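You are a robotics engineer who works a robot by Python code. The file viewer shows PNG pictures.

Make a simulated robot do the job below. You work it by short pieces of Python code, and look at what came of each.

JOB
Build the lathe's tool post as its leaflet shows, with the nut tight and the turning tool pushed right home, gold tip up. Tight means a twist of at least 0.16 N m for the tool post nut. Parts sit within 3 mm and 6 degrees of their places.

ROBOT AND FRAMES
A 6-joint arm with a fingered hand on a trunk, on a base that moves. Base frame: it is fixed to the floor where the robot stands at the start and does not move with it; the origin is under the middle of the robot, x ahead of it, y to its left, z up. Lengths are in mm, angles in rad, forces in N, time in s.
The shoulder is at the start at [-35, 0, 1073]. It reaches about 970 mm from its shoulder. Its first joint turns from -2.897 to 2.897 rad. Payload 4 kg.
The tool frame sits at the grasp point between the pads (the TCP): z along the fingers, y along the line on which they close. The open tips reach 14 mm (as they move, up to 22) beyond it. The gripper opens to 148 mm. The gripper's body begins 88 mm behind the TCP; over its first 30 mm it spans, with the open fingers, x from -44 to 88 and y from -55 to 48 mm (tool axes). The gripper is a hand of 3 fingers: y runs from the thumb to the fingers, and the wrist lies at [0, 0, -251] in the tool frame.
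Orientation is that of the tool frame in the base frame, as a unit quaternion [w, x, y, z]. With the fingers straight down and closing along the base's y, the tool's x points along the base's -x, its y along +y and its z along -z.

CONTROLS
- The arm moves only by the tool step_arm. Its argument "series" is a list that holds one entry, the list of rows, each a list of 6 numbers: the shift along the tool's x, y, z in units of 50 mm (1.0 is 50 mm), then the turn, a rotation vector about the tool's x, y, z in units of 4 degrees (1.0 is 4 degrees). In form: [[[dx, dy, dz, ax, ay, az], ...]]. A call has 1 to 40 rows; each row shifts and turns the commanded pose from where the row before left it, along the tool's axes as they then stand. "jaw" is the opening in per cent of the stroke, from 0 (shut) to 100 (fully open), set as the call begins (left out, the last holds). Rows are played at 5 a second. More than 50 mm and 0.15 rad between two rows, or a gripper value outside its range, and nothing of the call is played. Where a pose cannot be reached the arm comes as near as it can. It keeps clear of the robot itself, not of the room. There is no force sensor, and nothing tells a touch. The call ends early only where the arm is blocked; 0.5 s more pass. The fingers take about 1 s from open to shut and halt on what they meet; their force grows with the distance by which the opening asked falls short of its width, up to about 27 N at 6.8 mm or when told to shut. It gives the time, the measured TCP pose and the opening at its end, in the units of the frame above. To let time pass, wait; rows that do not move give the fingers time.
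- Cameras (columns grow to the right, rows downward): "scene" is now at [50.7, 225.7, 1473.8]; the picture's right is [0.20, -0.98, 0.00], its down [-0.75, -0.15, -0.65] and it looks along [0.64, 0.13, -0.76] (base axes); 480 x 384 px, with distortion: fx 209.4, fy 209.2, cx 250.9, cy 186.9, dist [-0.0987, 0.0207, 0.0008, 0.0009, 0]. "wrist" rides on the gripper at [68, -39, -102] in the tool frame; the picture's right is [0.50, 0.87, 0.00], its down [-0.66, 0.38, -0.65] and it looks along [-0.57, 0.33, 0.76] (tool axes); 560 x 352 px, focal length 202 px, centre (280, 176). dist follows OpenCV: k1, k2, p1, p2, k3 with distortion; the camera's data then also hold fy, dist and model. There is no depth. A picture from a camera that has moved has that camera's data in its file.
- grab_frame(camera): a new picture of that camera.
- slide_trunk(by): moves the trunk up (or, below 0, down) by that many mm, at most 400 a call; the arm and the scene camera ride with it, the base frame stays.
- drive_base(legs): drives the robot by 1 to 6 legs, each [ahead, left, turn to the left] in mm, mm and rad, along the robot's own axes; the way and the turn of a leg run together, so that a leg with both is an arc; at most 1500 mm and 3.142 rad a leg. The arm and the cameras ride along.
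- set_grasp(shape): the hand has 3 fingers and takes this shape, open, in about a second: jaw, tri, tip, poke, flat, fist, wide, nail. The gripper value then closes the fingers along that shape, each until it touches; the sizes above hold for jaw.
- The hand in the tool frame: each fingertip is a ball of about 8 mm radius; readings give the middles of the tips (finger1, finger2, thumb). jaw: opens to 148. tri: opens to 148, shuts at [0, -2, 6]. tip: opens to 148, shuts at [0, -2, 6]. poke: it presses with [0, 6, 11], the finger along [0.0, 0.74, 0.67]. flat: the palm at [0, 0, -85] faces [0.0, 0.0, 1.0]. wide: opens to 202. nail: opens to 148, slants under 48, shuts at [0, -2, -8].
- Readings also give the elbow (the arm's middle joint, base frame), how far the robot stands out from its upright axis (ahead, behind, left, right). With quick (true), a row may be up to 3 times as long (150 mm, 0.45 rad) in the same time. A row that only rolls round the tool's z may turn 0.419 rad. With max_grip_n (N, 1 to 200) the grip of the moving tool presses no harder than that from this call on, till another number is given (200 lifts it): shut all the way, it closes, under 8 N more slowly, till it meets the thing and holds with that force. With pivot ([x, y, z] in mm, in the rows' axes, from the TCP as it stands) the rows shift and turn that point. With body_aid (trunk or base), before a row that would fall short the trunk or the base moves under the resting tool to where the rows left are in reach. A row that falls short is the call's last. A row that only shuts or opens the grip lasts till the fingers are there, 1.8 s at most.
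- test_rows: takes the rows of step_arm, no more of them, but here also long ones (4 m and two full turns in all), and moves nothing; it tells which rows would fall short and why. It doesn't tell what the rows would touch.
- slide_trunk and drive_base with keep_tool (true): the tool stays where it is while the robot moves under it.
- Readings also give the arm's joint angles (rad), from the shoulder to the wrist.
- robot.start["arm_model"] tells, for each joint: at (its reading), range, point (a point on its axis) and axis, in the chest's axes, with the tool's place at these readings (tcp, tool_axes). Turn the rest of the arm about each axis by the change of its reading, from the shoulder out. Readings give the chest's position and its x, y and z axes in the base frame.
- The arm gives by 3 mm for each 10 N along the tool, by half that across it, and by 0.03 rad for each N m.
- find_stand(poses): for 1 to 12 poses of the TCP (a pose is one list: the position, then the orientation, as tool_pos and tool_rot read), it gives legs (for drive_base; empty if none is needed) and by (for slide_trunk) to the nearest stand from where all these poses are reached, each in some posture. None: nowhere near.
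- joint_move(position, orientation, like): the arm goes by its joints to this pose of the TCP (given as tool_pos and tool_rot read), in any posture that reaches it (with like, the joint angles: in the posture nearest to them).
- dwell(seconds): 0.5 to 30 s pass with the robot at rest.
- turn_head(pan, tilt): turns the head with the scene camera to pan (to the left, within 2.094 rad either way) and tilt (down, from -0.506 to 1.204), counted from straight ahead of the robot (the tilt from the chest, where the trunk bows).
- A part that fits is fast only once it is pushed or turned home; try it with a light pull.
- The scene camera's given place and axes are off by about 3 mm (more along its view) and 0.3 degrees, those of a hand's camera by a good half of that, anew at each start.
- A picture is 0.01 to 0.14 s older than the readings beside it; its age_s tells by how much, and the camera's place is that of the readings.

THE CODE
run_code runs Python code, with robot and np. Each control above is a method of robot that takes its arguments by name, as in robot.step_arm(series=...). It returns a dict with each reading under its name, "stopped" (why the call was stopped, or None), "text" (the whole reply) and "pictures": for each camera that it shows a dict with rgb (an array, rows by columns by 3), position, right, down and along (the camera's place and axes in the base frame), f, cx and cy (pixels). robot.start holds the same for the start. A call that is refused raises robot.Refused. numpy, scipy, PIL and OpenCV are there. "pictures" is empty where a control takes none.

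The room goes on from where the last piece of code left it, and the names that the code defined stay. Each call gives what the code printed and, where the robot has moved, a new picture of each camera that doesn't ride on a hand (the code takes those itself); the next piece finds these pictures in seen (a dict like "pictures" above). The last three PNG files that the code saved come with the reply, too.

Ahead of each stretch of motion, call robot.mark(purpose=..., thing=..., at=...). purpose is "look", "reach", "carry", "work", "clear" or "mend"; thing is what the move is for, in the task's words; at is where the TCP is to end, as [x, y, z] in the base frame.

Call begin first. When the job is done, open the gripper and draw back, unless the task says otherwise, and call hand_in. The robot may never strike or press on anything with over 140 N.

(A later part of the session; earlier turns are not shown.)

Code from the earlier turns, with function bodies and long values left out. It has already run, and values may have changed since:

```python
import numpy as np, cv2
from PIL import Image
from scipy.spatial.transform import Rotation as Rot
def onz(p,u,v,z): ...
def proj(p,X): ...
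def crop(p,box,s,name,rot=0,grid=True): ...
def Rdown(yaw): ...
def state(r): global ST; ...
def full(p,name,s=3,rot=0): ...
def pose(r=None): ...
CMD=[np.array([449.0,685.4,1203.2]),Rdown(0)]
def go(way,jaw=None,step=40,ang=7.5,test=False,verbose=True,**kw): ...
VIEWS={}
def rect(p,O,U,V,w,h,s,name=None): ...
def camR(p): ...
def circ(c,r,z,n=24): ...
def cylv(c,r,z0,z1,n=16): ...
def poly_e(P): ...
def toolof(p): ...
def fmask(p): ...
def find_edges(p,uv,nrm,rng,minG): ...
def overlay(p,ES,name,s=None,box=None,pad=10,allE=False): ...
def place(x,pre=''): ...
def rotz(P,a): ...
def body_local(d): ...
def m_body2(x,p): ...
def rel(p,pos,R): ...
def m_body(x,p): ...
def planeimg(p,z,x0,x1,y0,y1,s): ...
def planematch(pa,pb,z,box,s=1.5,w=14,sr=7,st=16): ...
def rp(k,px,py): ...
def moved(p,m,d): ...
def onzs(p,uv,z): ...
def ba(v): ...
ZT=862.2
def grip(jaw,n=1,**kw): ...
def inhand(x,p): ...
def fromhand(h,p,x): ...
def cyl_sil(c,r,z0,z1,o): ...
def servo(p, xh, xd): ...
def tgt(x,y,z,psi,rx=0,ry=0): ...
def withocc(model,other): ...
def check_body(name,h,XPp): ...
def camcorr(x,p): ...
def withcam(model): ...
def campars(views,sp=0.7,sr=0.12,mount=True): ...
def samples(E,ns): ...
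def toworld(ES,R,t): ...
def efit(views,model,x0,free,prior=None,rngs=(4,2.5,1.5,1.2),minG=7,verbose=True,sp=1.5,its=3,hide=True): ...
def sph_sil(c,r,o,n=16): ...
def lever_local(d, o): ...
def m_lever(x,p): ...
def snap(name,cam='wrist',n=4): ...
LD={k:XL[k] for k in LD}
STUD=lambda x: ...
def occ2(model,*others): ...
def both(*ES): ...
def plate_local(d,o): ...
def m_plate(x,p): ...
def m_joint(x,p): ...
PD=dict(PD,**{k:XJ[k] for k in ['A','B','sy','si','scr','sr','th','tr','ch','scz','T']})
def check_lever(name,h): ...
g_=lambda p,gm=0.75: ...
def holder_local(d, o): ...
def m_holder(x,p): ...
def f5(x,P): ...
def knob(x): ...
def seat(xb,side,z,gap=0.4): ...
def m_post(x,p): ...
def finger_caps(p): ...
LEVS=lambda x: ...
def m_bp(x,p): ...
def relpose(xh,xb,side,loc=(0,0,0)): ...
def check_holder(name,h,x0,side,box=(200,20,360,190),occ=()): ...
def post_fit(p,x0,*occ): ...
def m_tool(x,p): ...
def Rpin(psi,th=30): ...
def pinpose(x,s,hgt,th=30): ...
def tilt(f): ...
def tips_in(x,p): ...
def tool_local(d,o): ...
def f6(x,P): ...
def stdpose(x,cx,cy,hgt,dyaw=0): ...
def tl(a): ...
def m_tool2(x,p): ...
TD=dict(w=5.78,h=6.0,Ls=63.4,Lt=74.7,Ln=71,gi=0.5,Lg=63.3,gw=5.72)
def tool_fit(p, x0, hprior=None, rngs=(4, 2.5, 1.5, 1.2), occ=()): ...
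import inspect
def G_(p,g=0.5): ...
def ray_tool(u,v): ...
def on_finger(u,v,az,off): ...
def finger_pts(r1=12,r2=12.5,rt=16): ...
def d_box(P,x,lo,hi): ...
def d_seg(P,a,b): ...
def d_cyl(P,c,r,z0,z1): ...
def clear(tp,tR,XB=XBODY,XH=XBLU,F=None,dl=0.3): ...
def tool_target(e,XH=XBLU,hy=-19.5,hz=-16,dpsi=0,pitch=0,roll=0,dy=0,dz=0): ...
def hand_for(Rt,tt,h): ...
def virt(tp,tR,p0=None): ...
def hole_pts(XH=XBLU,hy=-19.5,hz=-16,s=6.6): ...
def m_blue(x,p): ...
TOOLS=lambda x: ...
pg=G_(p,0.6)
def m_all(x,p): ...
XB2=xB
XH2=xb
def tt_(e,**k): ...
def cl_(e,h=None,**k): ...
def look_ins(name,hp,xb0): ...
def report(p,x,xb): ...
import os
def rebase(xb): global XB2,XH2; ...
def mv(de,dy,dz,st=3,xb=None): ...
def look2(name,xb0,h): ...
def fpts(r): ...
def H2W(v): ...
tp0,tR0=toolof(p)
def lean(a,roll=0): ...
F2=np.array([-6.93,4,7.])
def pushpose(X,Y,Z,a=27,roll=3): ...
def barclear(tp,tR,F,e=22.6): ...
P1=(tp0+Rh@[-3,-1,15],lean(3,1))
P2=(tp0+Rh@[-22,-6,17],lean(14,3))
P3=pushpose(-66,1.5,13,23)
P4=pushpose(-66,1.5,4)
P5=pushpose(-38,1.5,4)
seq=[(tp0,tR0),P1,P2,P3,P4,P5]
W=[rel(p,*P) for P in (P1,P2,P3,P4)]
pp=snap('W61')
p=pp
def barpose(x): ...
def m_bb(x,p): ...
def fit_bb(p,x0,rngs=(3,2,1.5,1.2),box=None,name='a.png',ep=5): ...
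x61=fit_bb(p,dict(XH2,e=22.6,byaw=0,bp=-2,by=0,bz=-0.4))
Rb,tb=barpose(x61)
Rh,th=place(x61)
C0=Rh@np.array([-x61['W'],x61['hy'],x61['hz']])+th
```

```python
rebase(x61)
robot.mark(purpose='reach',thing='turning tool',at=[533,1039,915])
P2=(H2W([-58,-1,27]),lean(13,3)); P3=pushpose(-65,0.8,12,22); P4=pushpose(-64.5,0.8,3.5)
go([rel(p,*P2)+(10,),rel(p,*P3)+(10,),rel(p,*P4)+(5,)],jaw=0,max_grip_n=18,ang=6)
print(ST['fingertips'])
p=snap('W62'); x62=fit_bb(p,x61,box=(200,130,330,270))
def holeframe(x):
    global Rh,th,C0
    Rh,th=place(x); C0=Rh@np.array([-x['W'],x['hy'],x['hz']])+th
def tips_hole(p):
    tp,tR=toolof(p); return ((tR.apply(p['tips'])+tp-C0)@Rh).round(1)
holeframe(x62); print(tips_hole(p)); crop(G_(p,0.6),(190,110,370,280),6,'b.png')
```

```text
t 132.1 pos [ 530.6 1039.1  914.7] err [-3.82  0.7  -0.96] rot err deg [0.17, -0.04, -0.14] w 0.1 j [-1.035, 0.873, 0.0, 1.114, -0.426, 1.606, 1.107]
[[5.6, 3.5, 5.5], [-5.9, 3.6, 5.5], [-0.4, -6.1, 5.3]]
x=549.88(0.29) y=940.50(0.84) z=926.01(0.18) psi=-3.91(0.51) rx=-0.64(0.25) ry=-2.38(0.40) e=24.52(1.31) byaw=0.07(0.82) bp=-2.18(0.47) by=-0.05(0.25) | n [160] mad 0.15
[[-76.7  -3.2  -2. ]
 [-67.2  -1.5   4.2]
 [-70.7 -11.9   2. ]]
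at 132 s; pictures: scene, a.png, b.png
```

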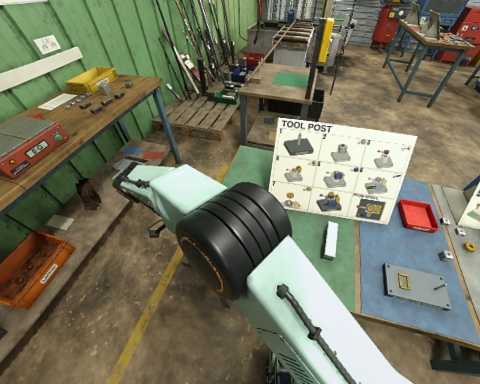

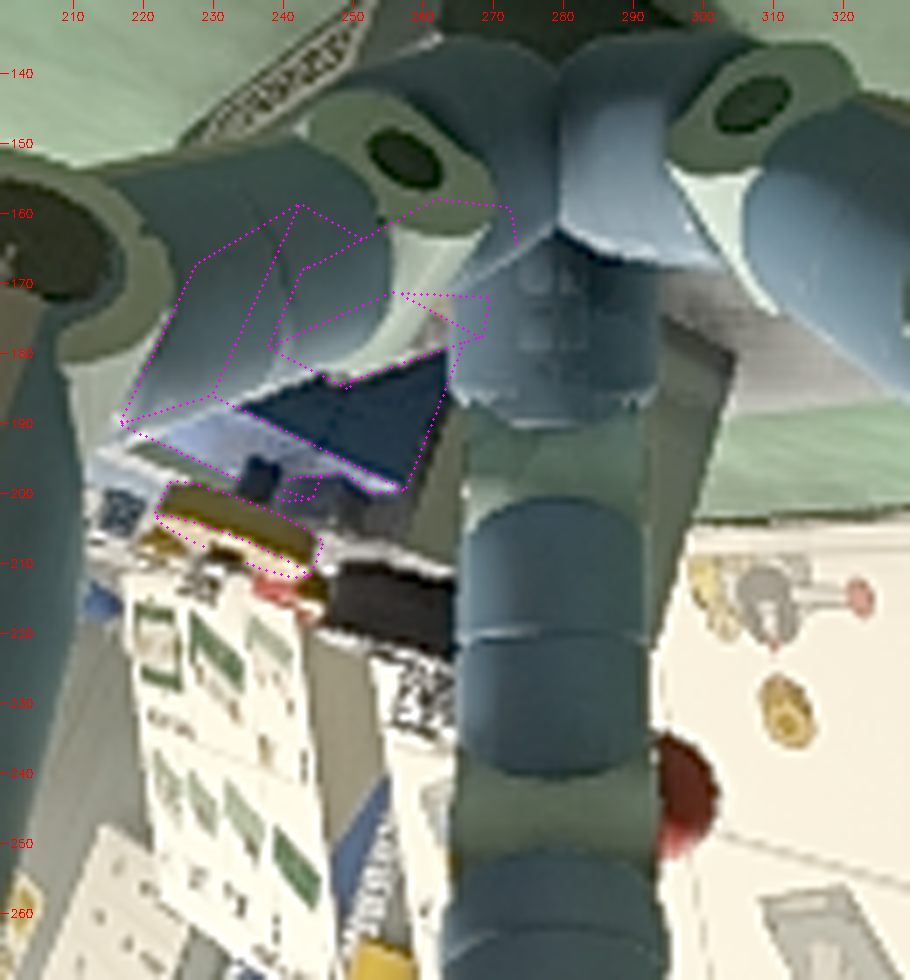

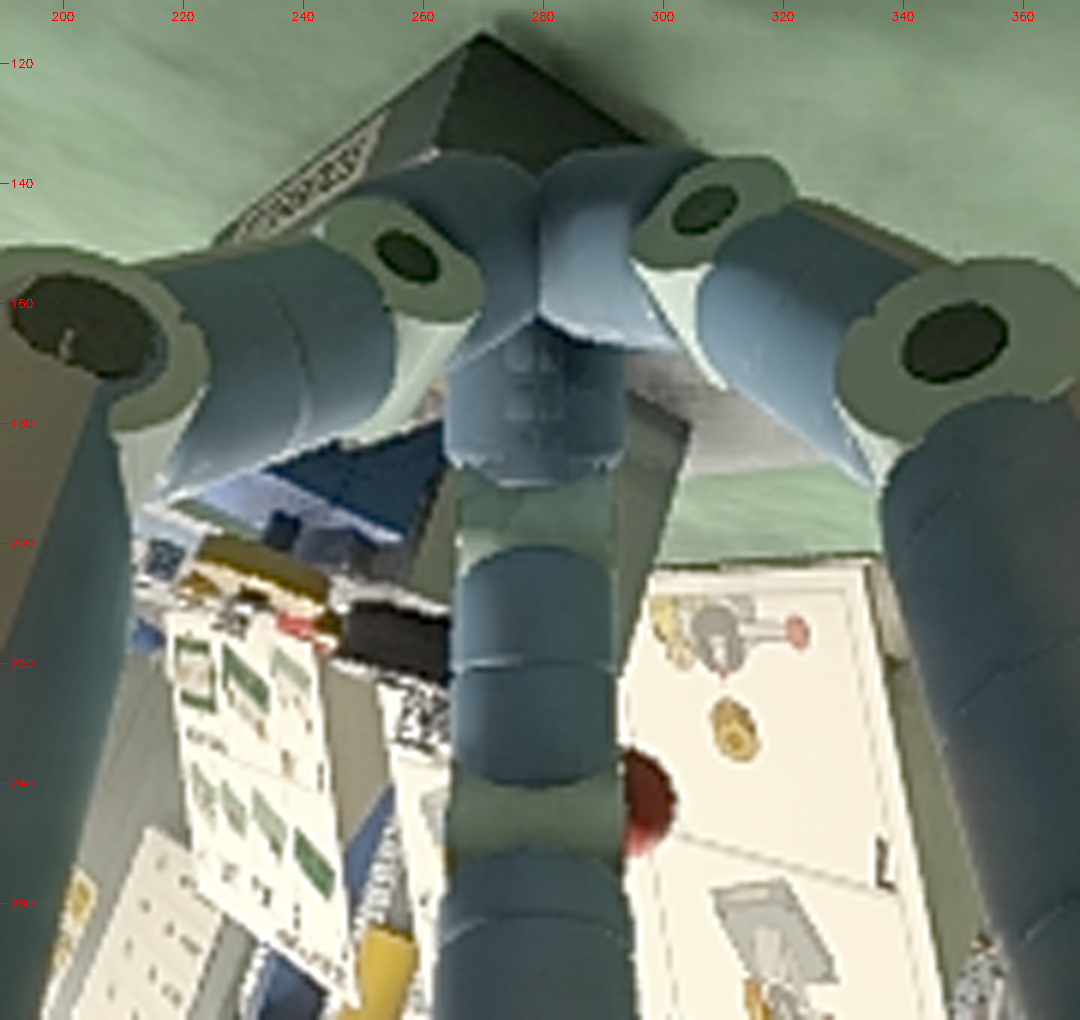

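```python
rebase(x62)
robot.mark(purpose='work',thing='turning tool',at=[531,1010,916])
c62=CMD[0].copy(); t62=tips_hole(p); e62=pose()[0]-CMD[0]
go([(c62+Rh@[5,2,0.5],CMD[1],5),(c62+Rh@[26,2.2,1.3],CMD[1],3.5)])
print(ST['fingertips'],'err change',Rh.T@(pose()[0]-CMD[0]-e62))
p=snap('W63'); x63=fit_bb(p,dict(x62,e=42,bp=-1),box=(200,130,330,270),ep=0.5)
holeframe(x63); print(tips_hole(p)); crop(G_(p,0.6),(190,110,370,280),6,'b.png')
```

```text
t 134.3 pos [ 532.7 1013.2  915.8] err [-2.09  0.87 -1.47] rot err deg [0.36, -0.17, -0.02] w 0.1 j [-1.014, 0.805, 0.0, 1.241, -0.436, 1.543, 1.114]
[[5.6, 3.5, 5.5], [-5.3, 2.7, 5.5], [-0.4, -6.1, 5.3]] err change [-0.3   1.7  -0.58]
x=549.41(0.29) y=939.91(0.82) z=925.82(0.19) psi=-3.68(0.58) rx=-1.06(0.28) ry=-2.46(0.43) e=42.00(0.50) byaw=0.03(0.99) bp=-1.01(0.50) by=-0.01(0.26) | n [121] mad 0.22
[[-51.   -0.   -0.3]
 [-41.8   0.7   5.6]
 [-45.   -8.7   3.7]]
at 134 s; pictures: scene, a.png, b.png
```

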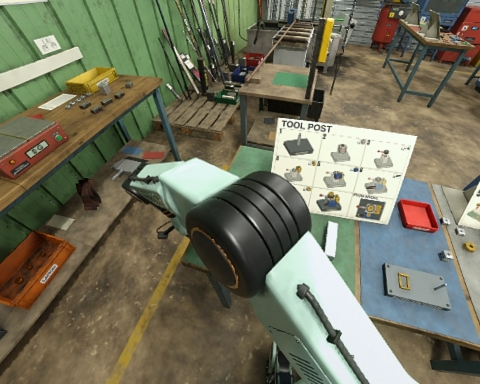

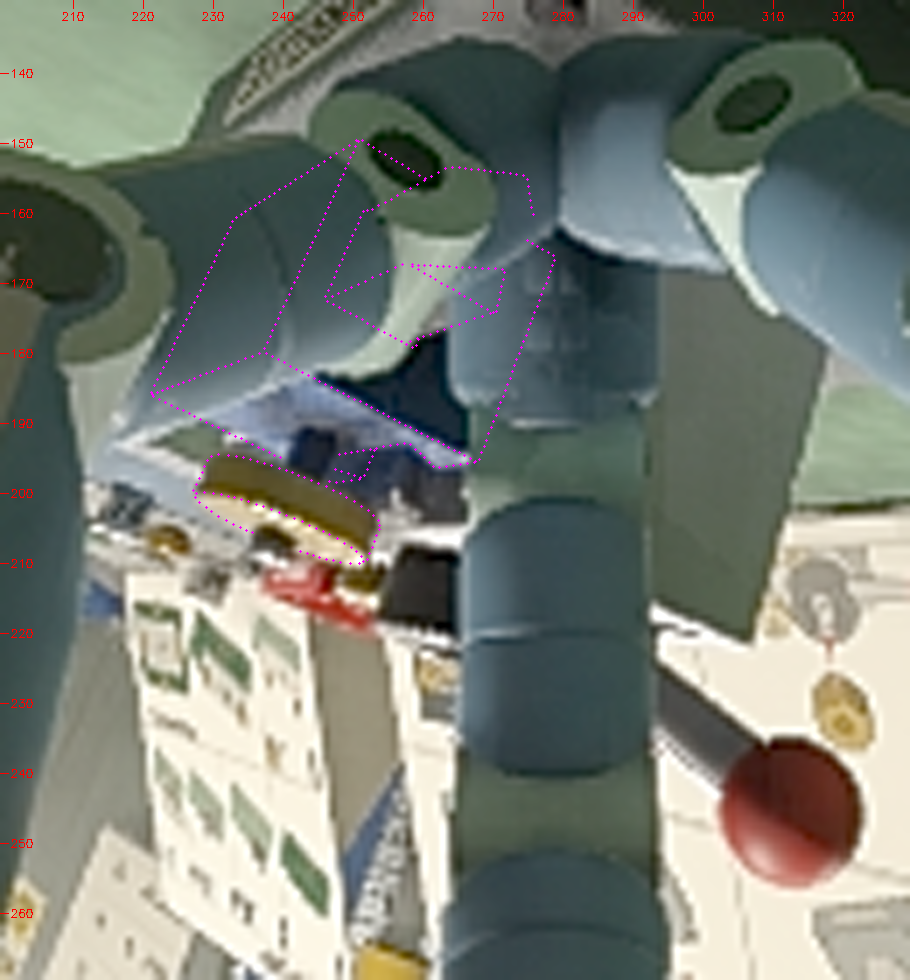

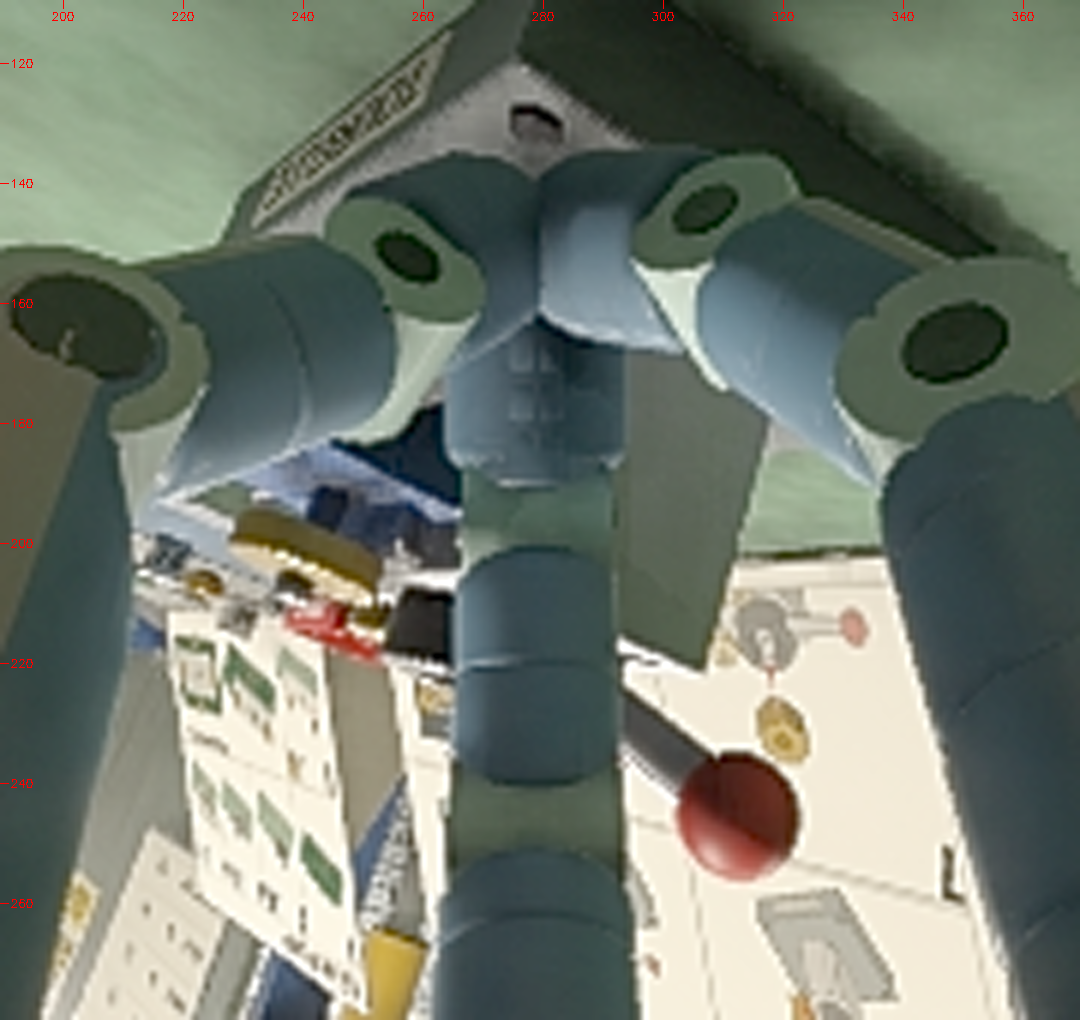

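```python
def ballfit(p,x0):
    def mod(x,p): return sph_sil(np.array([x['x'],x['y'],x['z']]),LD['br'],np.array(p['position'])),[]
    return efit([G_(p,0.8)],mod,x0,['x','z'],minG=4,rngs=(3,2,1.5,1.2),sp=1)
c63=CMD[0].copy(); e63=pose()[0]-CMD[0]; p63=p
go([(c63+Rh@[4,0,0],CMD[1],1.4)])
print(ST['fingertips'],'err change',Rh.T@(pose()[0]-CMD[0]-e62))
p=snap('W64'); x64=fit_bb(p,dict(x63,e=43,bp=-1),box=(200,130,330,270),ep=0.5)
holeframe(x64); print(tips_hole(p)); crop(G_(p,0.6),(190,110,370,280),6,'b.png')
```

```text
t 135.1 pos [ 530.6 1011.3  915.2] err [-3.93  2.96 -2.13] rot err deg [0.36, -0.17, -0.02] w 0.1 j [-1.012, 0.794, 0.0, 1.258, -0.436, 1.532, 1.115]
[[5.6, 3.5, 5.5], [-5.6, 2.8, 4.6], [-0.4, -6.1, 5.3]] err change [-2.27 -0.3  -1.12]
x=550.05(0.31) y=939.25(0.83) z=925.99(0.19) psi=-3.45(0.61) rx=-1.67(0.25) ry=-2.02(0.43) e=43.00(0.50) byaw=0.02(1.00) bp=-1.00(0.50) by=-0.07(0.29) | n [124] mad 0.26
[[-49.8  -0.4   0.3]
 [-40.8   0.4   7. ]
 [-43.8  -9.1   4.2]]
at 135 s; pictures: scene, a.png, b.png
```

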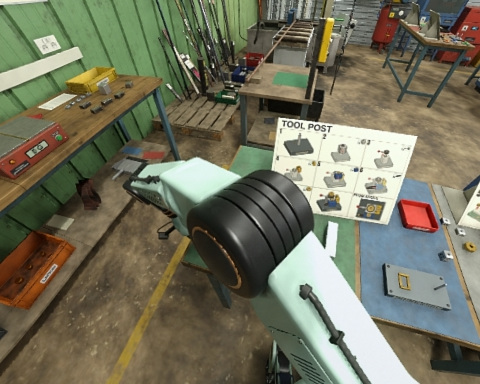

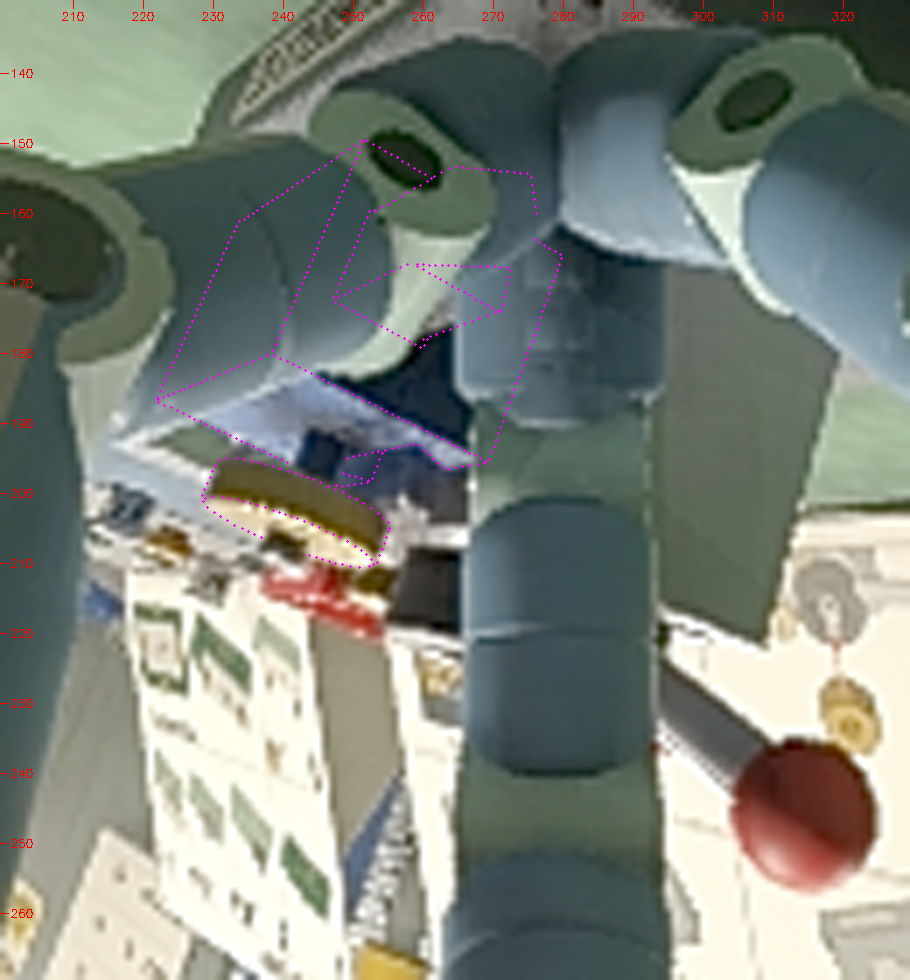

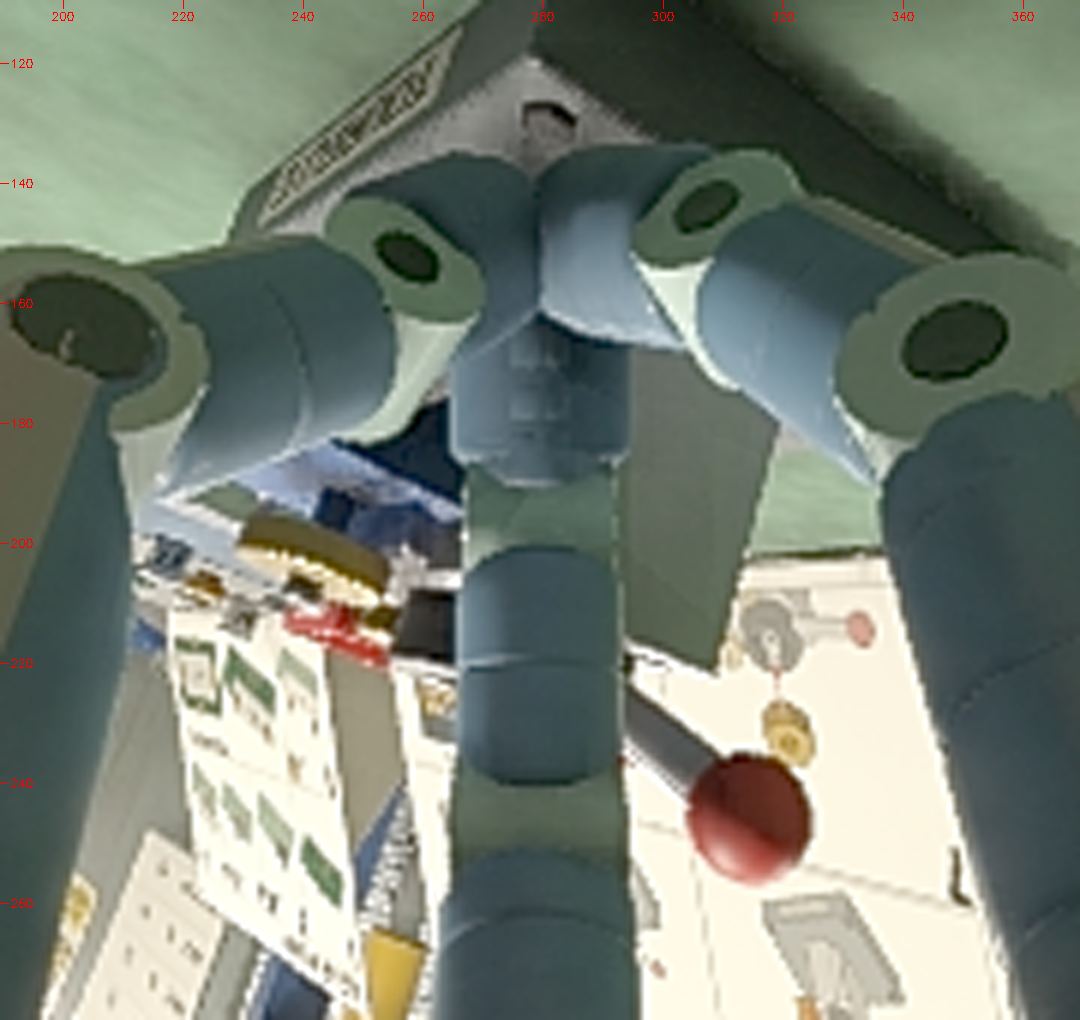

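```python
p64=p
go([(CMD[0]+Rh@[2.5,0,0],CMD[1],1.3)])
print(ST['fingertips'],'err change',Rh.T@(pose()[0]-CMD[0]-e62))
p=snap('W65'); x65=fit_bb(p,dict(x64,e=43,bp=-1),box=(200,130,330,270),ep=0.5)
holeframe(x65); print(tips_hole(p))
ims=[]
for v in (p63,p64,p):
    crop(G_(v,0.6),(215,110,335,260),3,'t.png'); ims.append(np.array(Image.open('t.png')))
os.remove('t.png'); Image.fromarray(np.hstack(ims)).save('b.png')
def shift(a,b,box):
    u0,v0,u1,v1=box; A=cv2.cvtColor(a['rgb'],cv2.COLOR_RGB2GRAY).astype(np.float32); B=cv2.cvtColor(b['rgb'],cv2.COLOR_RGB2GRAY).astype(np.float32)
    M=np.array([[1,0,u0],[0,1,v0]],np.float32); _,M=cv2.findTransformECC(A[v0:v1,u0:u1],B,M,cv2.MOTION_TRANSLATION,(3,100,1e-6),None,1); return M[:,2]-[u0,v0]
for nm,bx in dict(knob=(226,192,256,210),ball=(300,233,326,258),plate=(255,112,295,132),f2=(260,205,298,245),body=(298,185,320,222)).items(): print(nm,shift(p63,p64,bx),shift(p64,p,bx))
```

```text
t 135.7 pos [ 532.2 1010.5  915.6] err [-2.18  4.66 -1.8 ] rot err deg [0.25, -0.07, 0.04] w 0.1 j [-1.012, 0.791, 0.0, 1.264, -0.438, 1.529, 1.115]
[[5.9, 2.6, 5.9], [-3.9, 4.4, 5.8], [-0.4, -6.1, 5.3]] err change [-4.07  1.38 -0.78]
x=549.55(0.29) y=938.91(0.78) z=926.40(0.18) psi=-2.95(0.54) rx=-1.99(0.24) ry=-1.66(0.38) e=43.00(0.50) byaw=0.21(0.97) bp=-1.05(0.50) by=-0.20(0.25) | n [152] mad 0.19
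[[-50.5  -0.9   0.7]
 [-42.5   2.    5.8]
 [-44.5  -8.8   4.9]]
knob [1.13 0.34] [ 0.31 -0.17]
ball [1.79 0.27] [ 0.65 -0.23]
plate [ 2.05 -0.79] [ 0.47 -0.44]
f2 [ 0.69 -0.  ] [ 0.39 -0.15]
body [1.51 0.26] [ 0.49 -0.17]
at 136 s; pictures: scene, a.png, b.png
```

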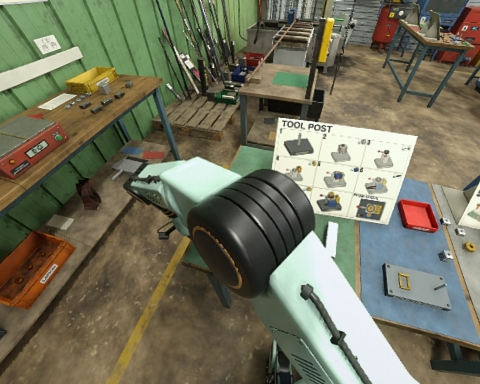

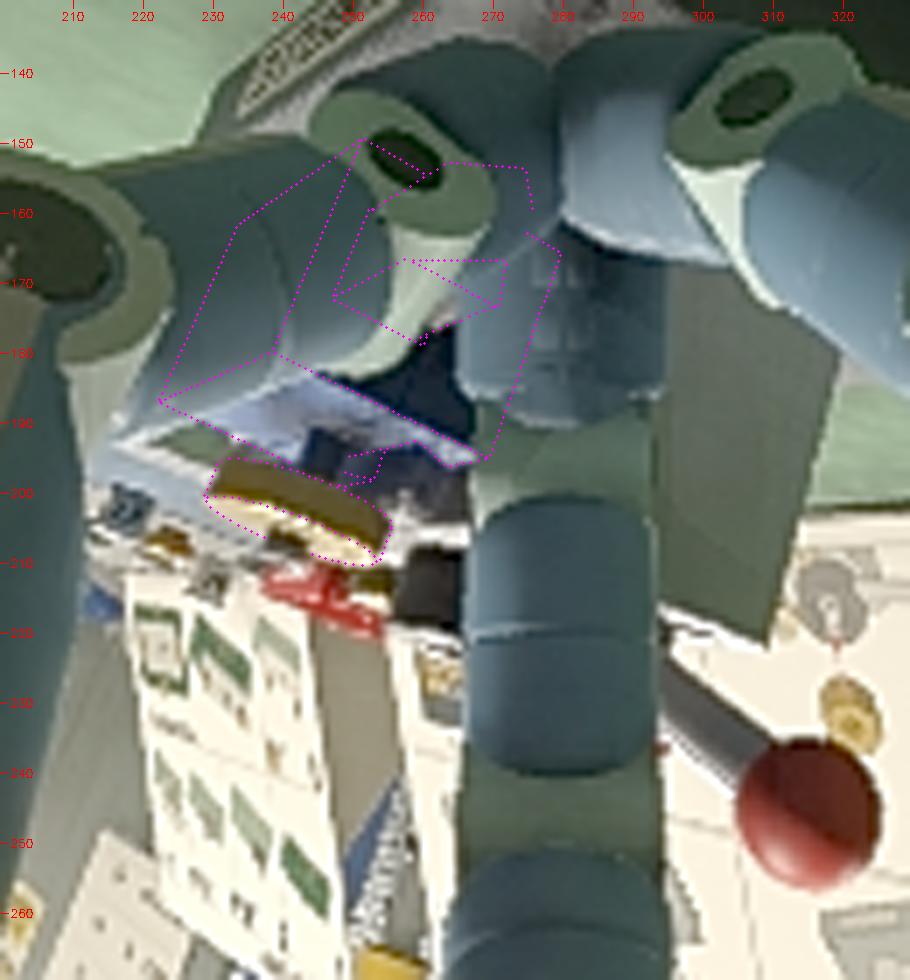

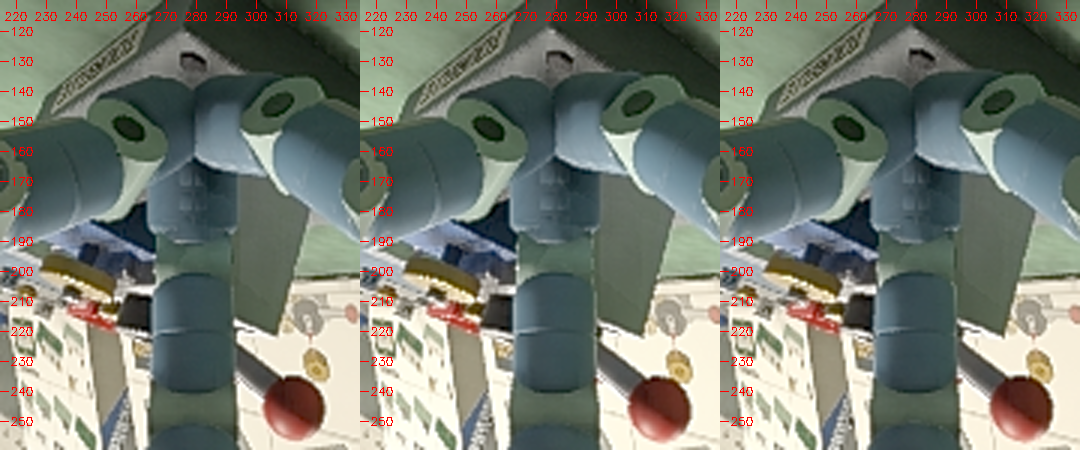

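```python
robot.mark(purpose='clear',thing='turning tool',at=[520,965,995])
Rc=CMD[1]; Rup=Rdown(-80)
def slerp(a,b,s): return a*Rot.from_rotvec((a.inv()*b).as_rotvec()*s)
way=[(CMD[0]+Rh@[-9,0,0.5],Rc,4.5),(CMD[0]+Rh@[-14,-8,35],slerp(Rc,Rup,0.35),14),(np.array([520,1000,985.]),slerp(Rc,Rup,0.8),22),(np.array([522,962,997.]),Rup,22)]
prev=(CMD[0],CMD[1])
for w in way:
    for s in (.5,1):
        c=clear(prev[0]+(w[0]-prev[0])*s,slerp(prev[1],w[1],s),XB2,XH2,F=fpts(8),dl=XB2['dl']); print(min(c.values()),end=' ')
    prev=w
go(way)
p=snap('W66'); full(p,'c.png',2)
x66=fit_bb(p,dict(x62,e=43,bp=-1,byaw=0,by=0),rngs=(4,3,2,1.5,1.2))
print('protrusion',74.7-x66['e'])
```

```text
8.5 8.4 16.3 24.5 33.7 45.1 42.3 42.8 t 138.5 pos [518.6 963.8 994.9] err [-3.4  1.8 -2.1] rot err deg [0.0, 0.0, -0.02] w 0.1 j [-0.848, 0.243, 0.0, 1.815, -0.154, 0.977, 0.75]
x=549.18(0.21) y=940.79(0.24) z=925.82(0.65) psi=-3.08(0.27) rx=-0.81(0.41) ry=-2.35(0.26) e=41.81(0.20) byaw=1.28(0.54) bp=-1.01(0.48) by=-0.20(0.18) | n [260] mad 0.15
protrusion 32.894252519431646
at 139 s; pictures: scene, c.png, a.png
```

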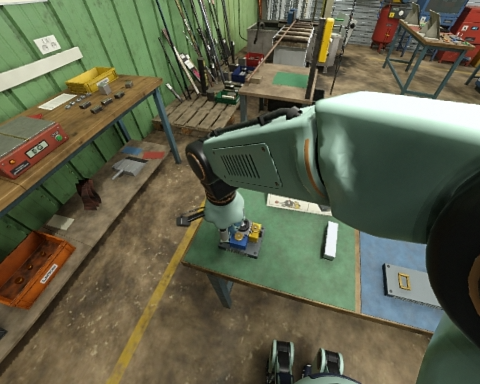

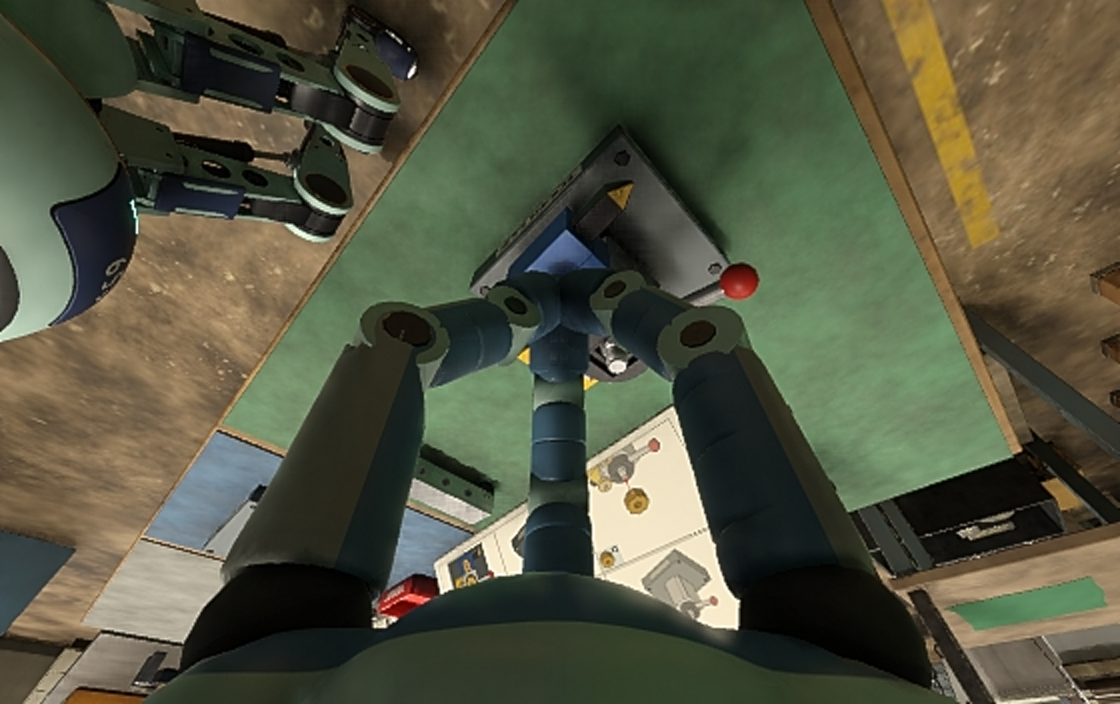

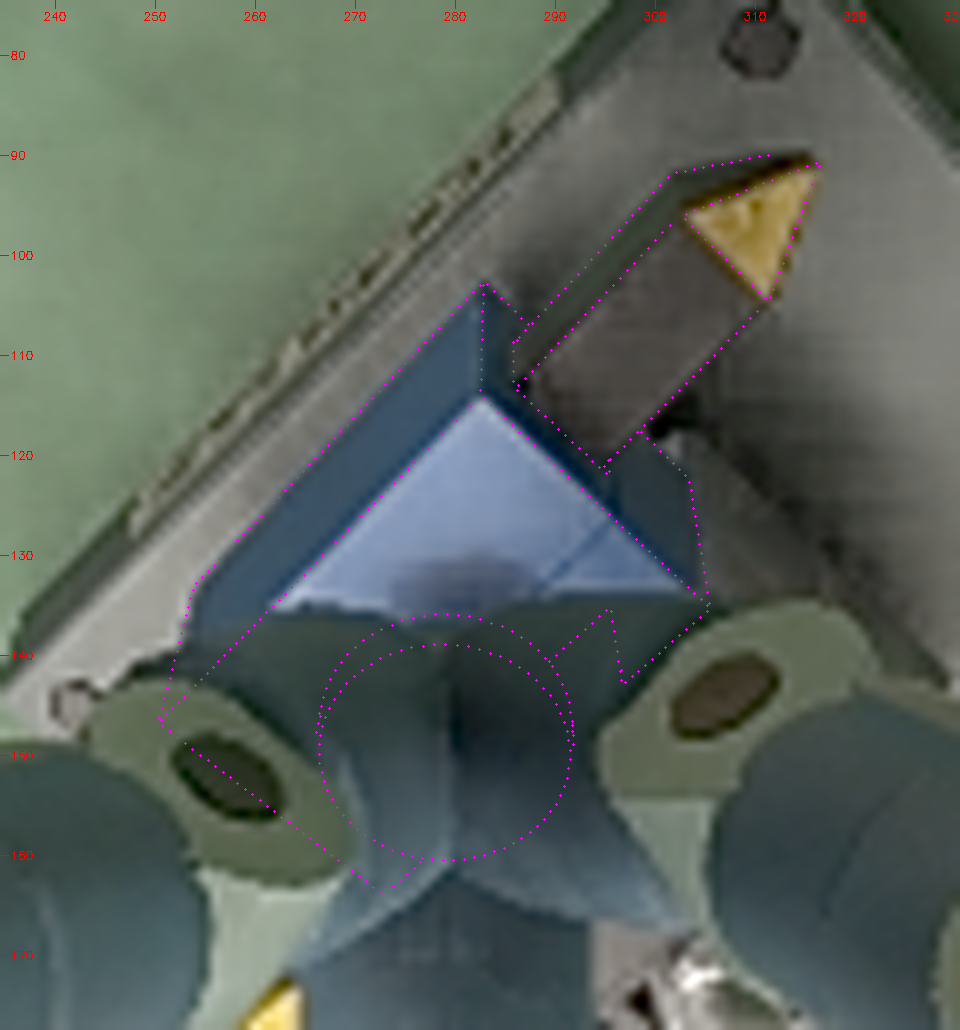

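```python
v=VIEWS['W53']; crop(v,(0,0,180,145),6,'a.png')
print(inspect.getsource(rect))
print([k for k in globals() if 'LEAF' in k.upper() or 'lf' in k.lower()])
```

```text
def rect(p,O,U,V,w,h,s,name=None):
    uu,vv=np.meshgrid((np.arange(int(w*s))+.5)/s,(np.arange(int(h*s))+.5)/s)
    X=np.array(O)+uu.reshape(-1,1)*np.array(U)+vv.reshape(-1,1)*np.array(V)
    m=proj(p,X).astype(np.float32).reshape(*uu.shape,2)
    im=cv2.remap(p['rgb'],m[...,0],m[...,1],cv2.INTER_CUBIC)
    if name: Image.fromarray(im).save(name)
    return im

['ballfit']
at 139 s; pictures: a.png
```

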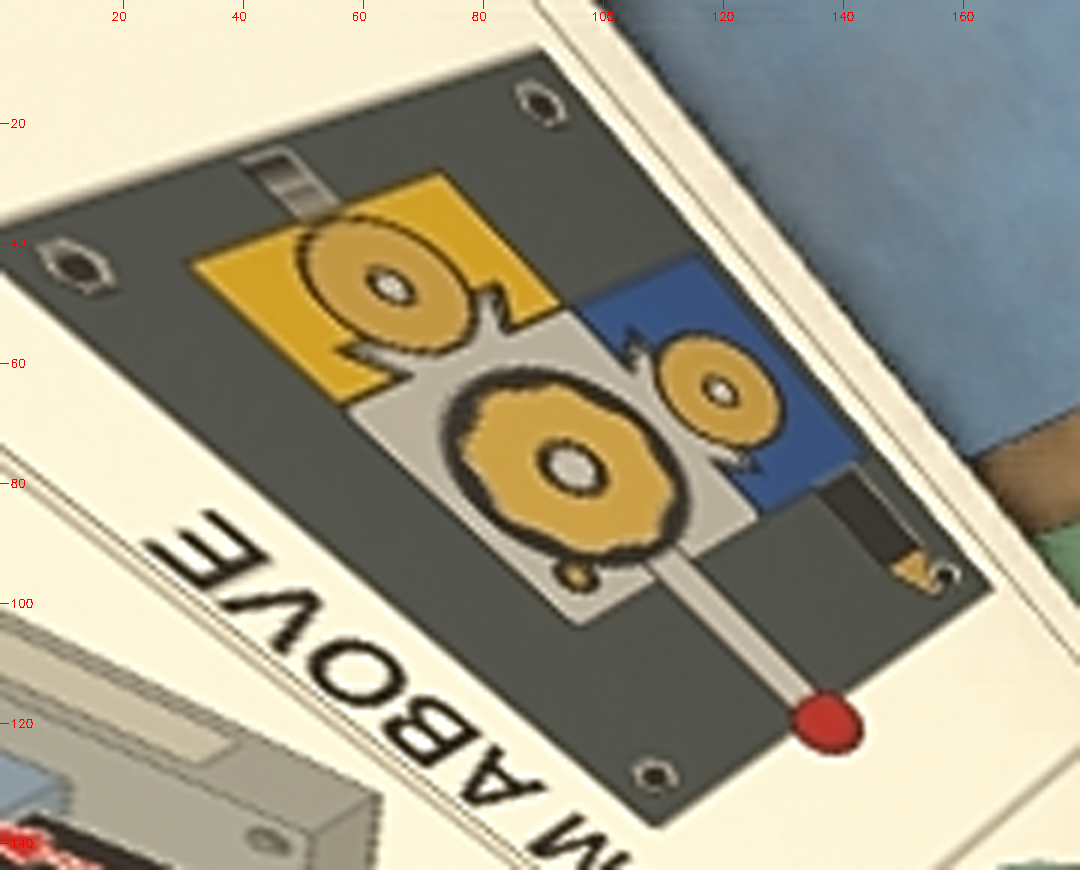

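```python
src=np.float32([[540.5,104],[78,266],[654,776],[943,574.5]])/6-0.5
a,b=PD['A']-PD['si'],PD['B']-PD['si']; s=6
dst=np.float32([[a,b],[a,-b],[-a,-b],[-a,b]])*s+[500,400]
Hm=cv2.getPerspectiveTransform(np.float32(src),np.float32(dst)); im=cv2.warpPerspective(v['rgb'],Hm,(1000,800),flags=cv2.INTER_CUBIC)
for x in range(-80,81,10): cv2.line(im,(500+x*s,780),(500+x*s,800),(255,0,0),1); cv2.putText(im,str(x),(490+x*s,775),0,0.4,(255,0,0),1)
Image.fromarray(im).save('a.png')
Image.fromarray(cv2.resize(im[470:700,120:700],None,fx=2,fy=2,interpolation=cv2.INTER_CUBIC)).save('b.png')
```

```text
at 139 s; pictures: a.png, b.png
```

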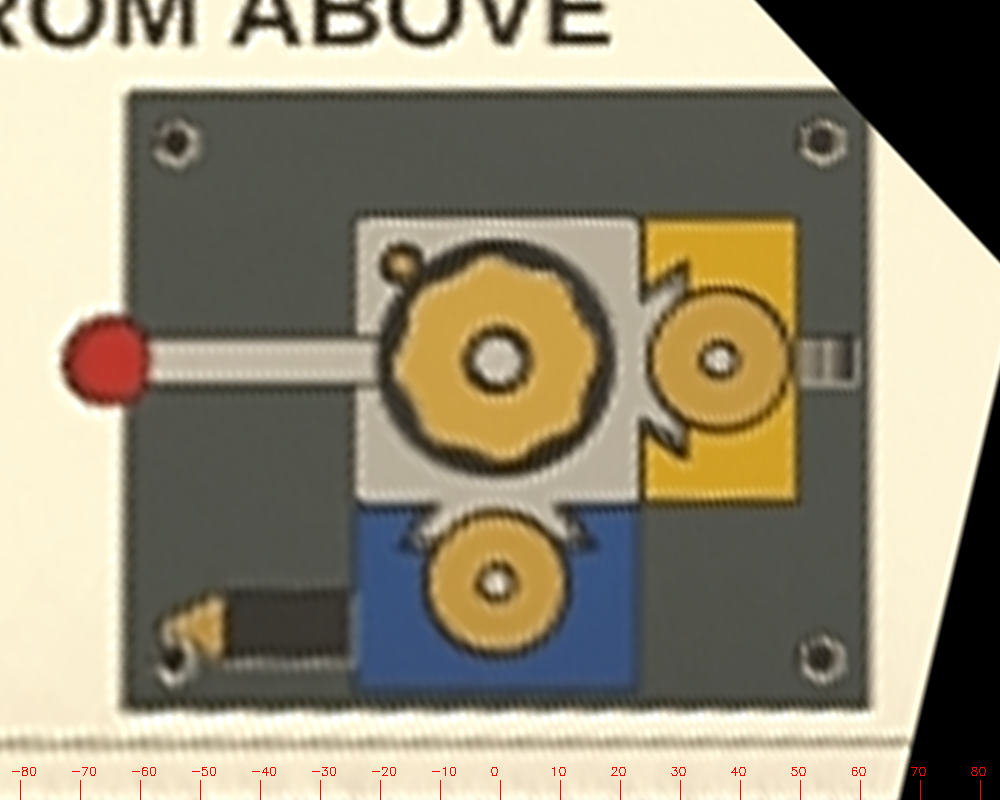

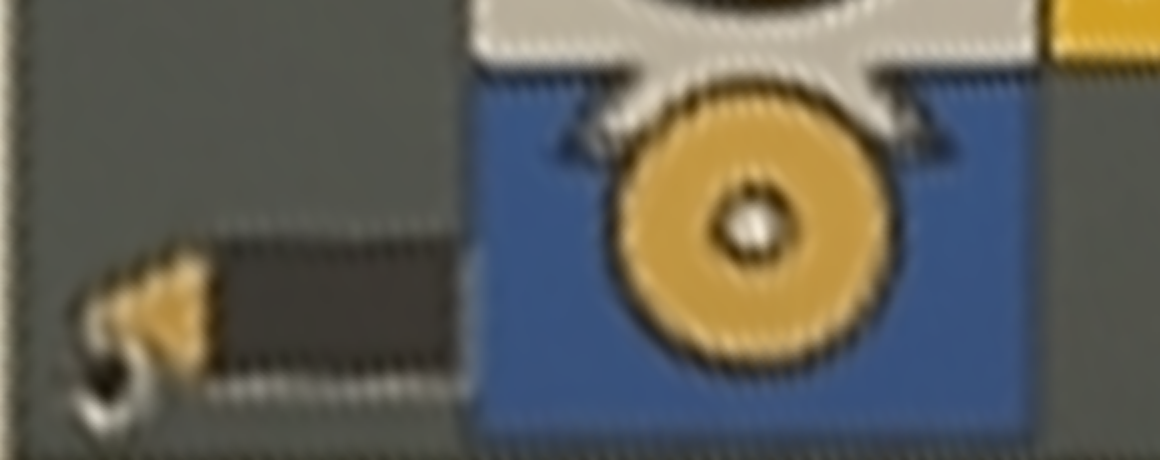

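```python
XH3=x66
robot.mark(purpose='reach',thing='tool post nut',at=[666,201,881])
way=[([560,780,1000],Rdown(-76),40),([630,380,995],Rdown(-66),48),([660,240,975],Rdown(-61),38),([668,206,935],Rdown(-60),20)]
go(way,test=True)
go(way,jaw=36,max_grip_n=12)
p=snap('W67'); full(p,'a.png',2); uv=proj(p,[[666.5,201.3,875]])[0]; print(uv,ST['fingertips'])
u,v_=int(uv[0]),int(uv[1]); crop(G_(p,0.7),(u-40,v_-40,u+40,v_+40),13,'b.png')
```

```text
21 every row is in reach
fingertips at the last pose, as now bent (base frame): [[664.0, 213.0, 926.0], [669.0, 205.0, 926.0], [659.0, 204.0, 926.0]]
t 143.2 pos [665.  207.6 931.9] err [-3.   1.6 -3.1] rot err deg [0.3, -0.17, -0.16] w 52.3 j [0.747, 0.724, 0.0, 1.148, 0.133, 1.15, -1.319]
[275.33 126.48] [[29.7, 17.2, 4.9], [-29.9, 16.8, 5.6], [0.2, -34.3, 6.5]]
at 143 s; pictures: scene, a.png, b.png
```

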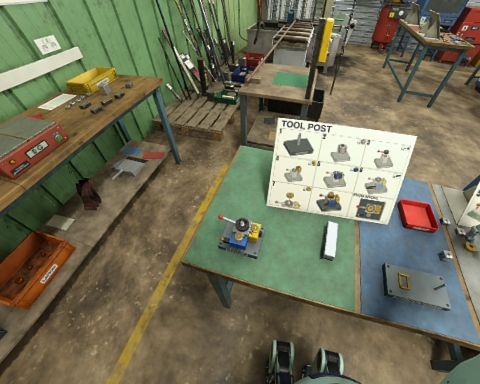

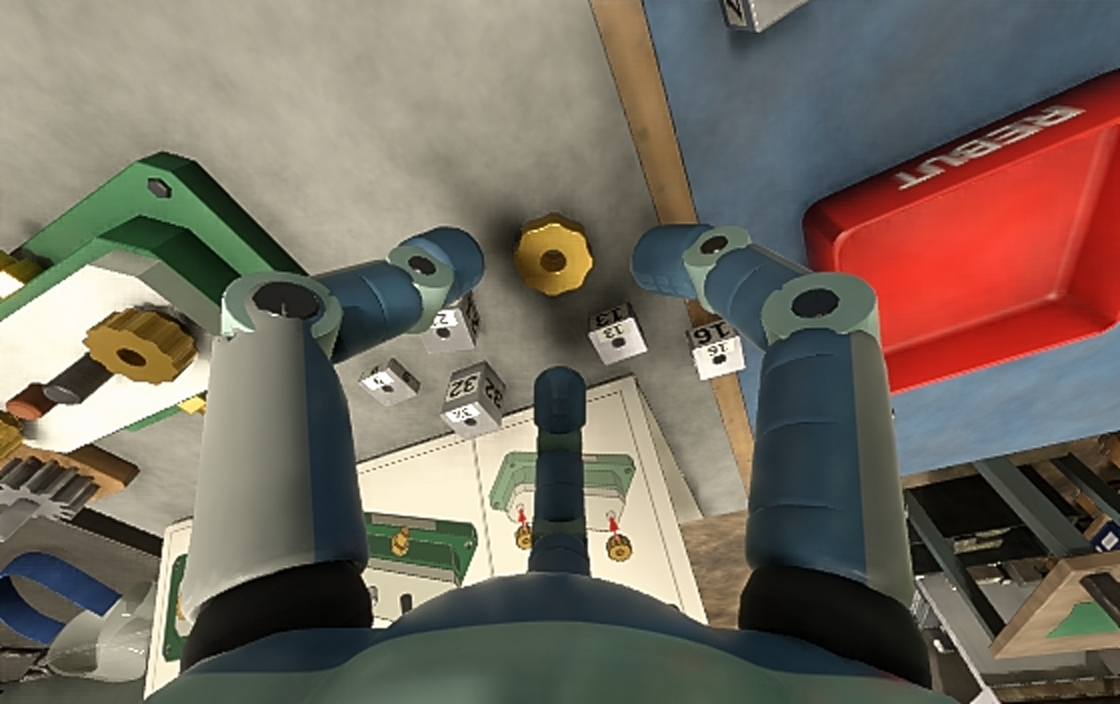

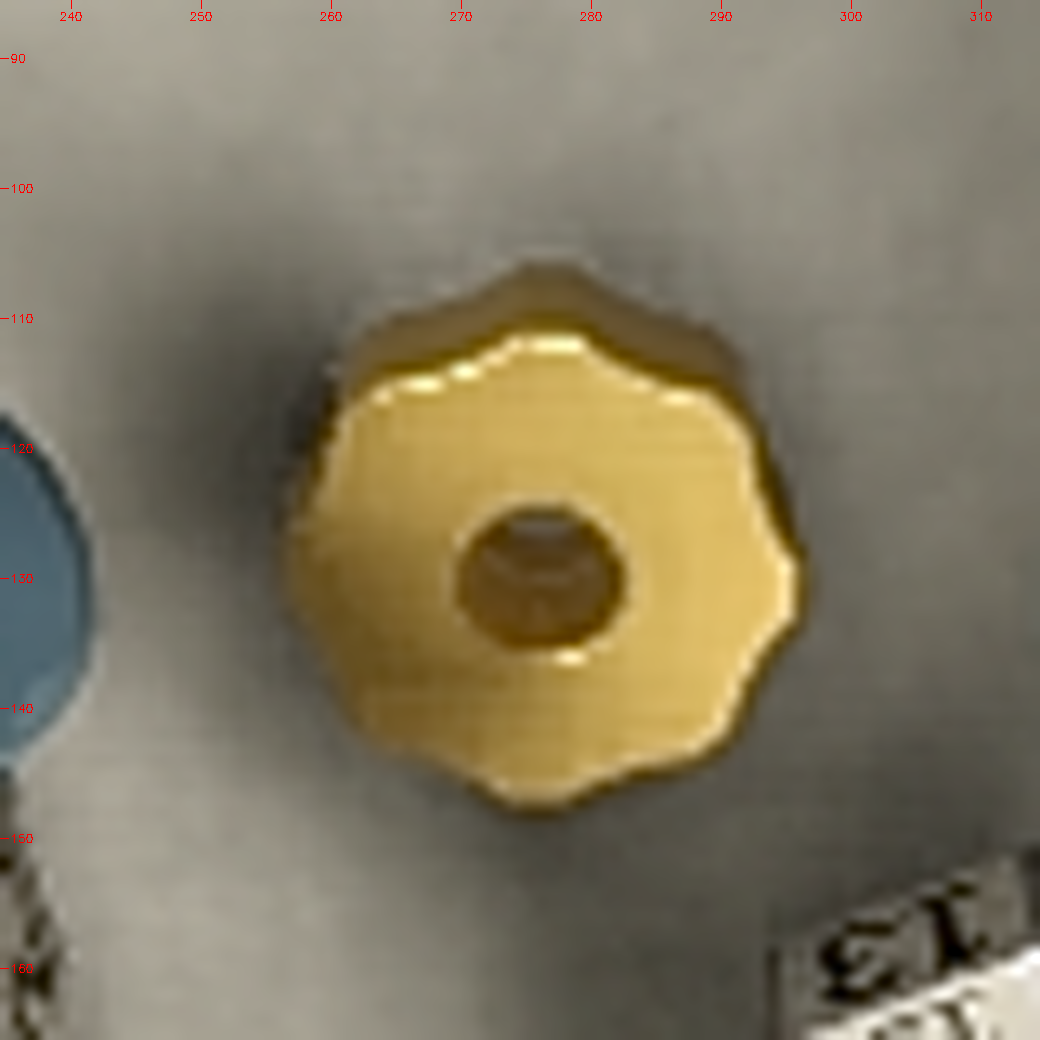

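```python
def nut_local(d,o):
    a=np.radians(np.arange(0,361,5.625)); r=d['r0']+d['r1']*np.cos(8*a)+d['r2']*np.cos(16*a)
    P=np.stack([r*np.cos(a),r*np.sin(a)],1); H=d['H']
    E=poly_e([(u,v,0) for u,v in P])+poly_e([(u,v,-H) for u,v in P])+poly_e(circ((0,0),d['rh'],0,24))
    S=[cylv((0,0),d['r0']-d['r1']-0.2,-H,-0.05,16)]+[cylv((np.cos(t)*(d['r0']+d['r1']-4.2),np.sin(t)*(d['r0']+d['r1']-4.2)),4,-H,-0.05,8) for t in np.radians(np.arange(0,360,45))]
    return E,S
def m_nut(x,p):
    R,t=place(x); return toworld(nut_local(x,None),R,t)
def m_nut_t(x,p): return m_nut(dict(x,z=ZT+x['H']),p)
c=onz(p,[[276.2,130.3]],878)[0] if np.ndim(onz(p,[[276.2,130.3]],878))>1 else onz(p,[276.2,130.3],878); l=np.ravel(onz(p,[[296,130]],878)); print(c,l,np.linalg.norm(l-c))
xn=dict(r0=16.5,r1=0.8,r2=0.1,rh=5.5,H=16,x=c[0],y=c[1],psi=np.degrees(np.arctan2(*(l-c)[1::-1]))+90)
pg=G_(p,0.7)
xn=efit([pg],m_nut_t,xn,['x','y','psi','r0','r1','r2','rh','H'],minG=3,rngs=(3,2,1.5,1.2),sp=1)
xn['z']=ZT+xn['H']; overlay(pg,m_nut(xn,p),'a.png',pad=12)
print(toolof(p)[0],CMD[0])
```

```text
Traceback (most recent call last):
  File "code111", line 10, in <module>
    c=onz(p,[[276.2,130.3]],878)[0] if np.ndim(onz(p,[[276.2,130.3]],878))>1 else onz(p,[276.2,130.3],878); l=np.ravel(onz(p,[[296,130]],878)); print(c,l,np.linalg.norm(l-c))
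                                               ~~~^^^^^^^^^^^^^^^^^^^^^^^
TypeError: onz() missing 1 required positional argument: 'z'
at 143 s; pictures: none, as the robot has not moved
```

```python
c=onz(p,276.2,130.3,878); l=onz(p,296,130,878); print(c,l,np.linalg.norm(l-c))
xn=dict(r0=16.5,r1=0.8,r2=0.1,rh=5.5,H=16,x=c[0],y=c[1],psi=np.degrees(np.arctan2(*(l-c)[1::-1]))+90)
pg=G_(p,0.7)
xn=efit([pg],m_nut_t,xn,['x','y','psi','r0','r1','r2','rh','H'],minG=3,rngs=(3,2,1.5,1.2),sp=1)
xn['z']=ZT+xn['H']; overlay(pg,m_nut(xn,p),'a.png',pad=12)
print(toolof(p)[0],CMD[0])
```

```text
[668.63 200.95 878.  ] [676.9  215.71 878.  ] 16.922397912048694
x=670.60(0.20) y=199.56(0.15) psi=147.64(0.89) r0=16.80(0.10) r1=0.75(0.10) r2=-0.03(0.13) rh=5.60(0.13) H=11.28(0.45) | n [124] mad 0.12
[665.18 205.8  932.27] [668. 206. 935.]
at 143 s; pictures: a.png
```

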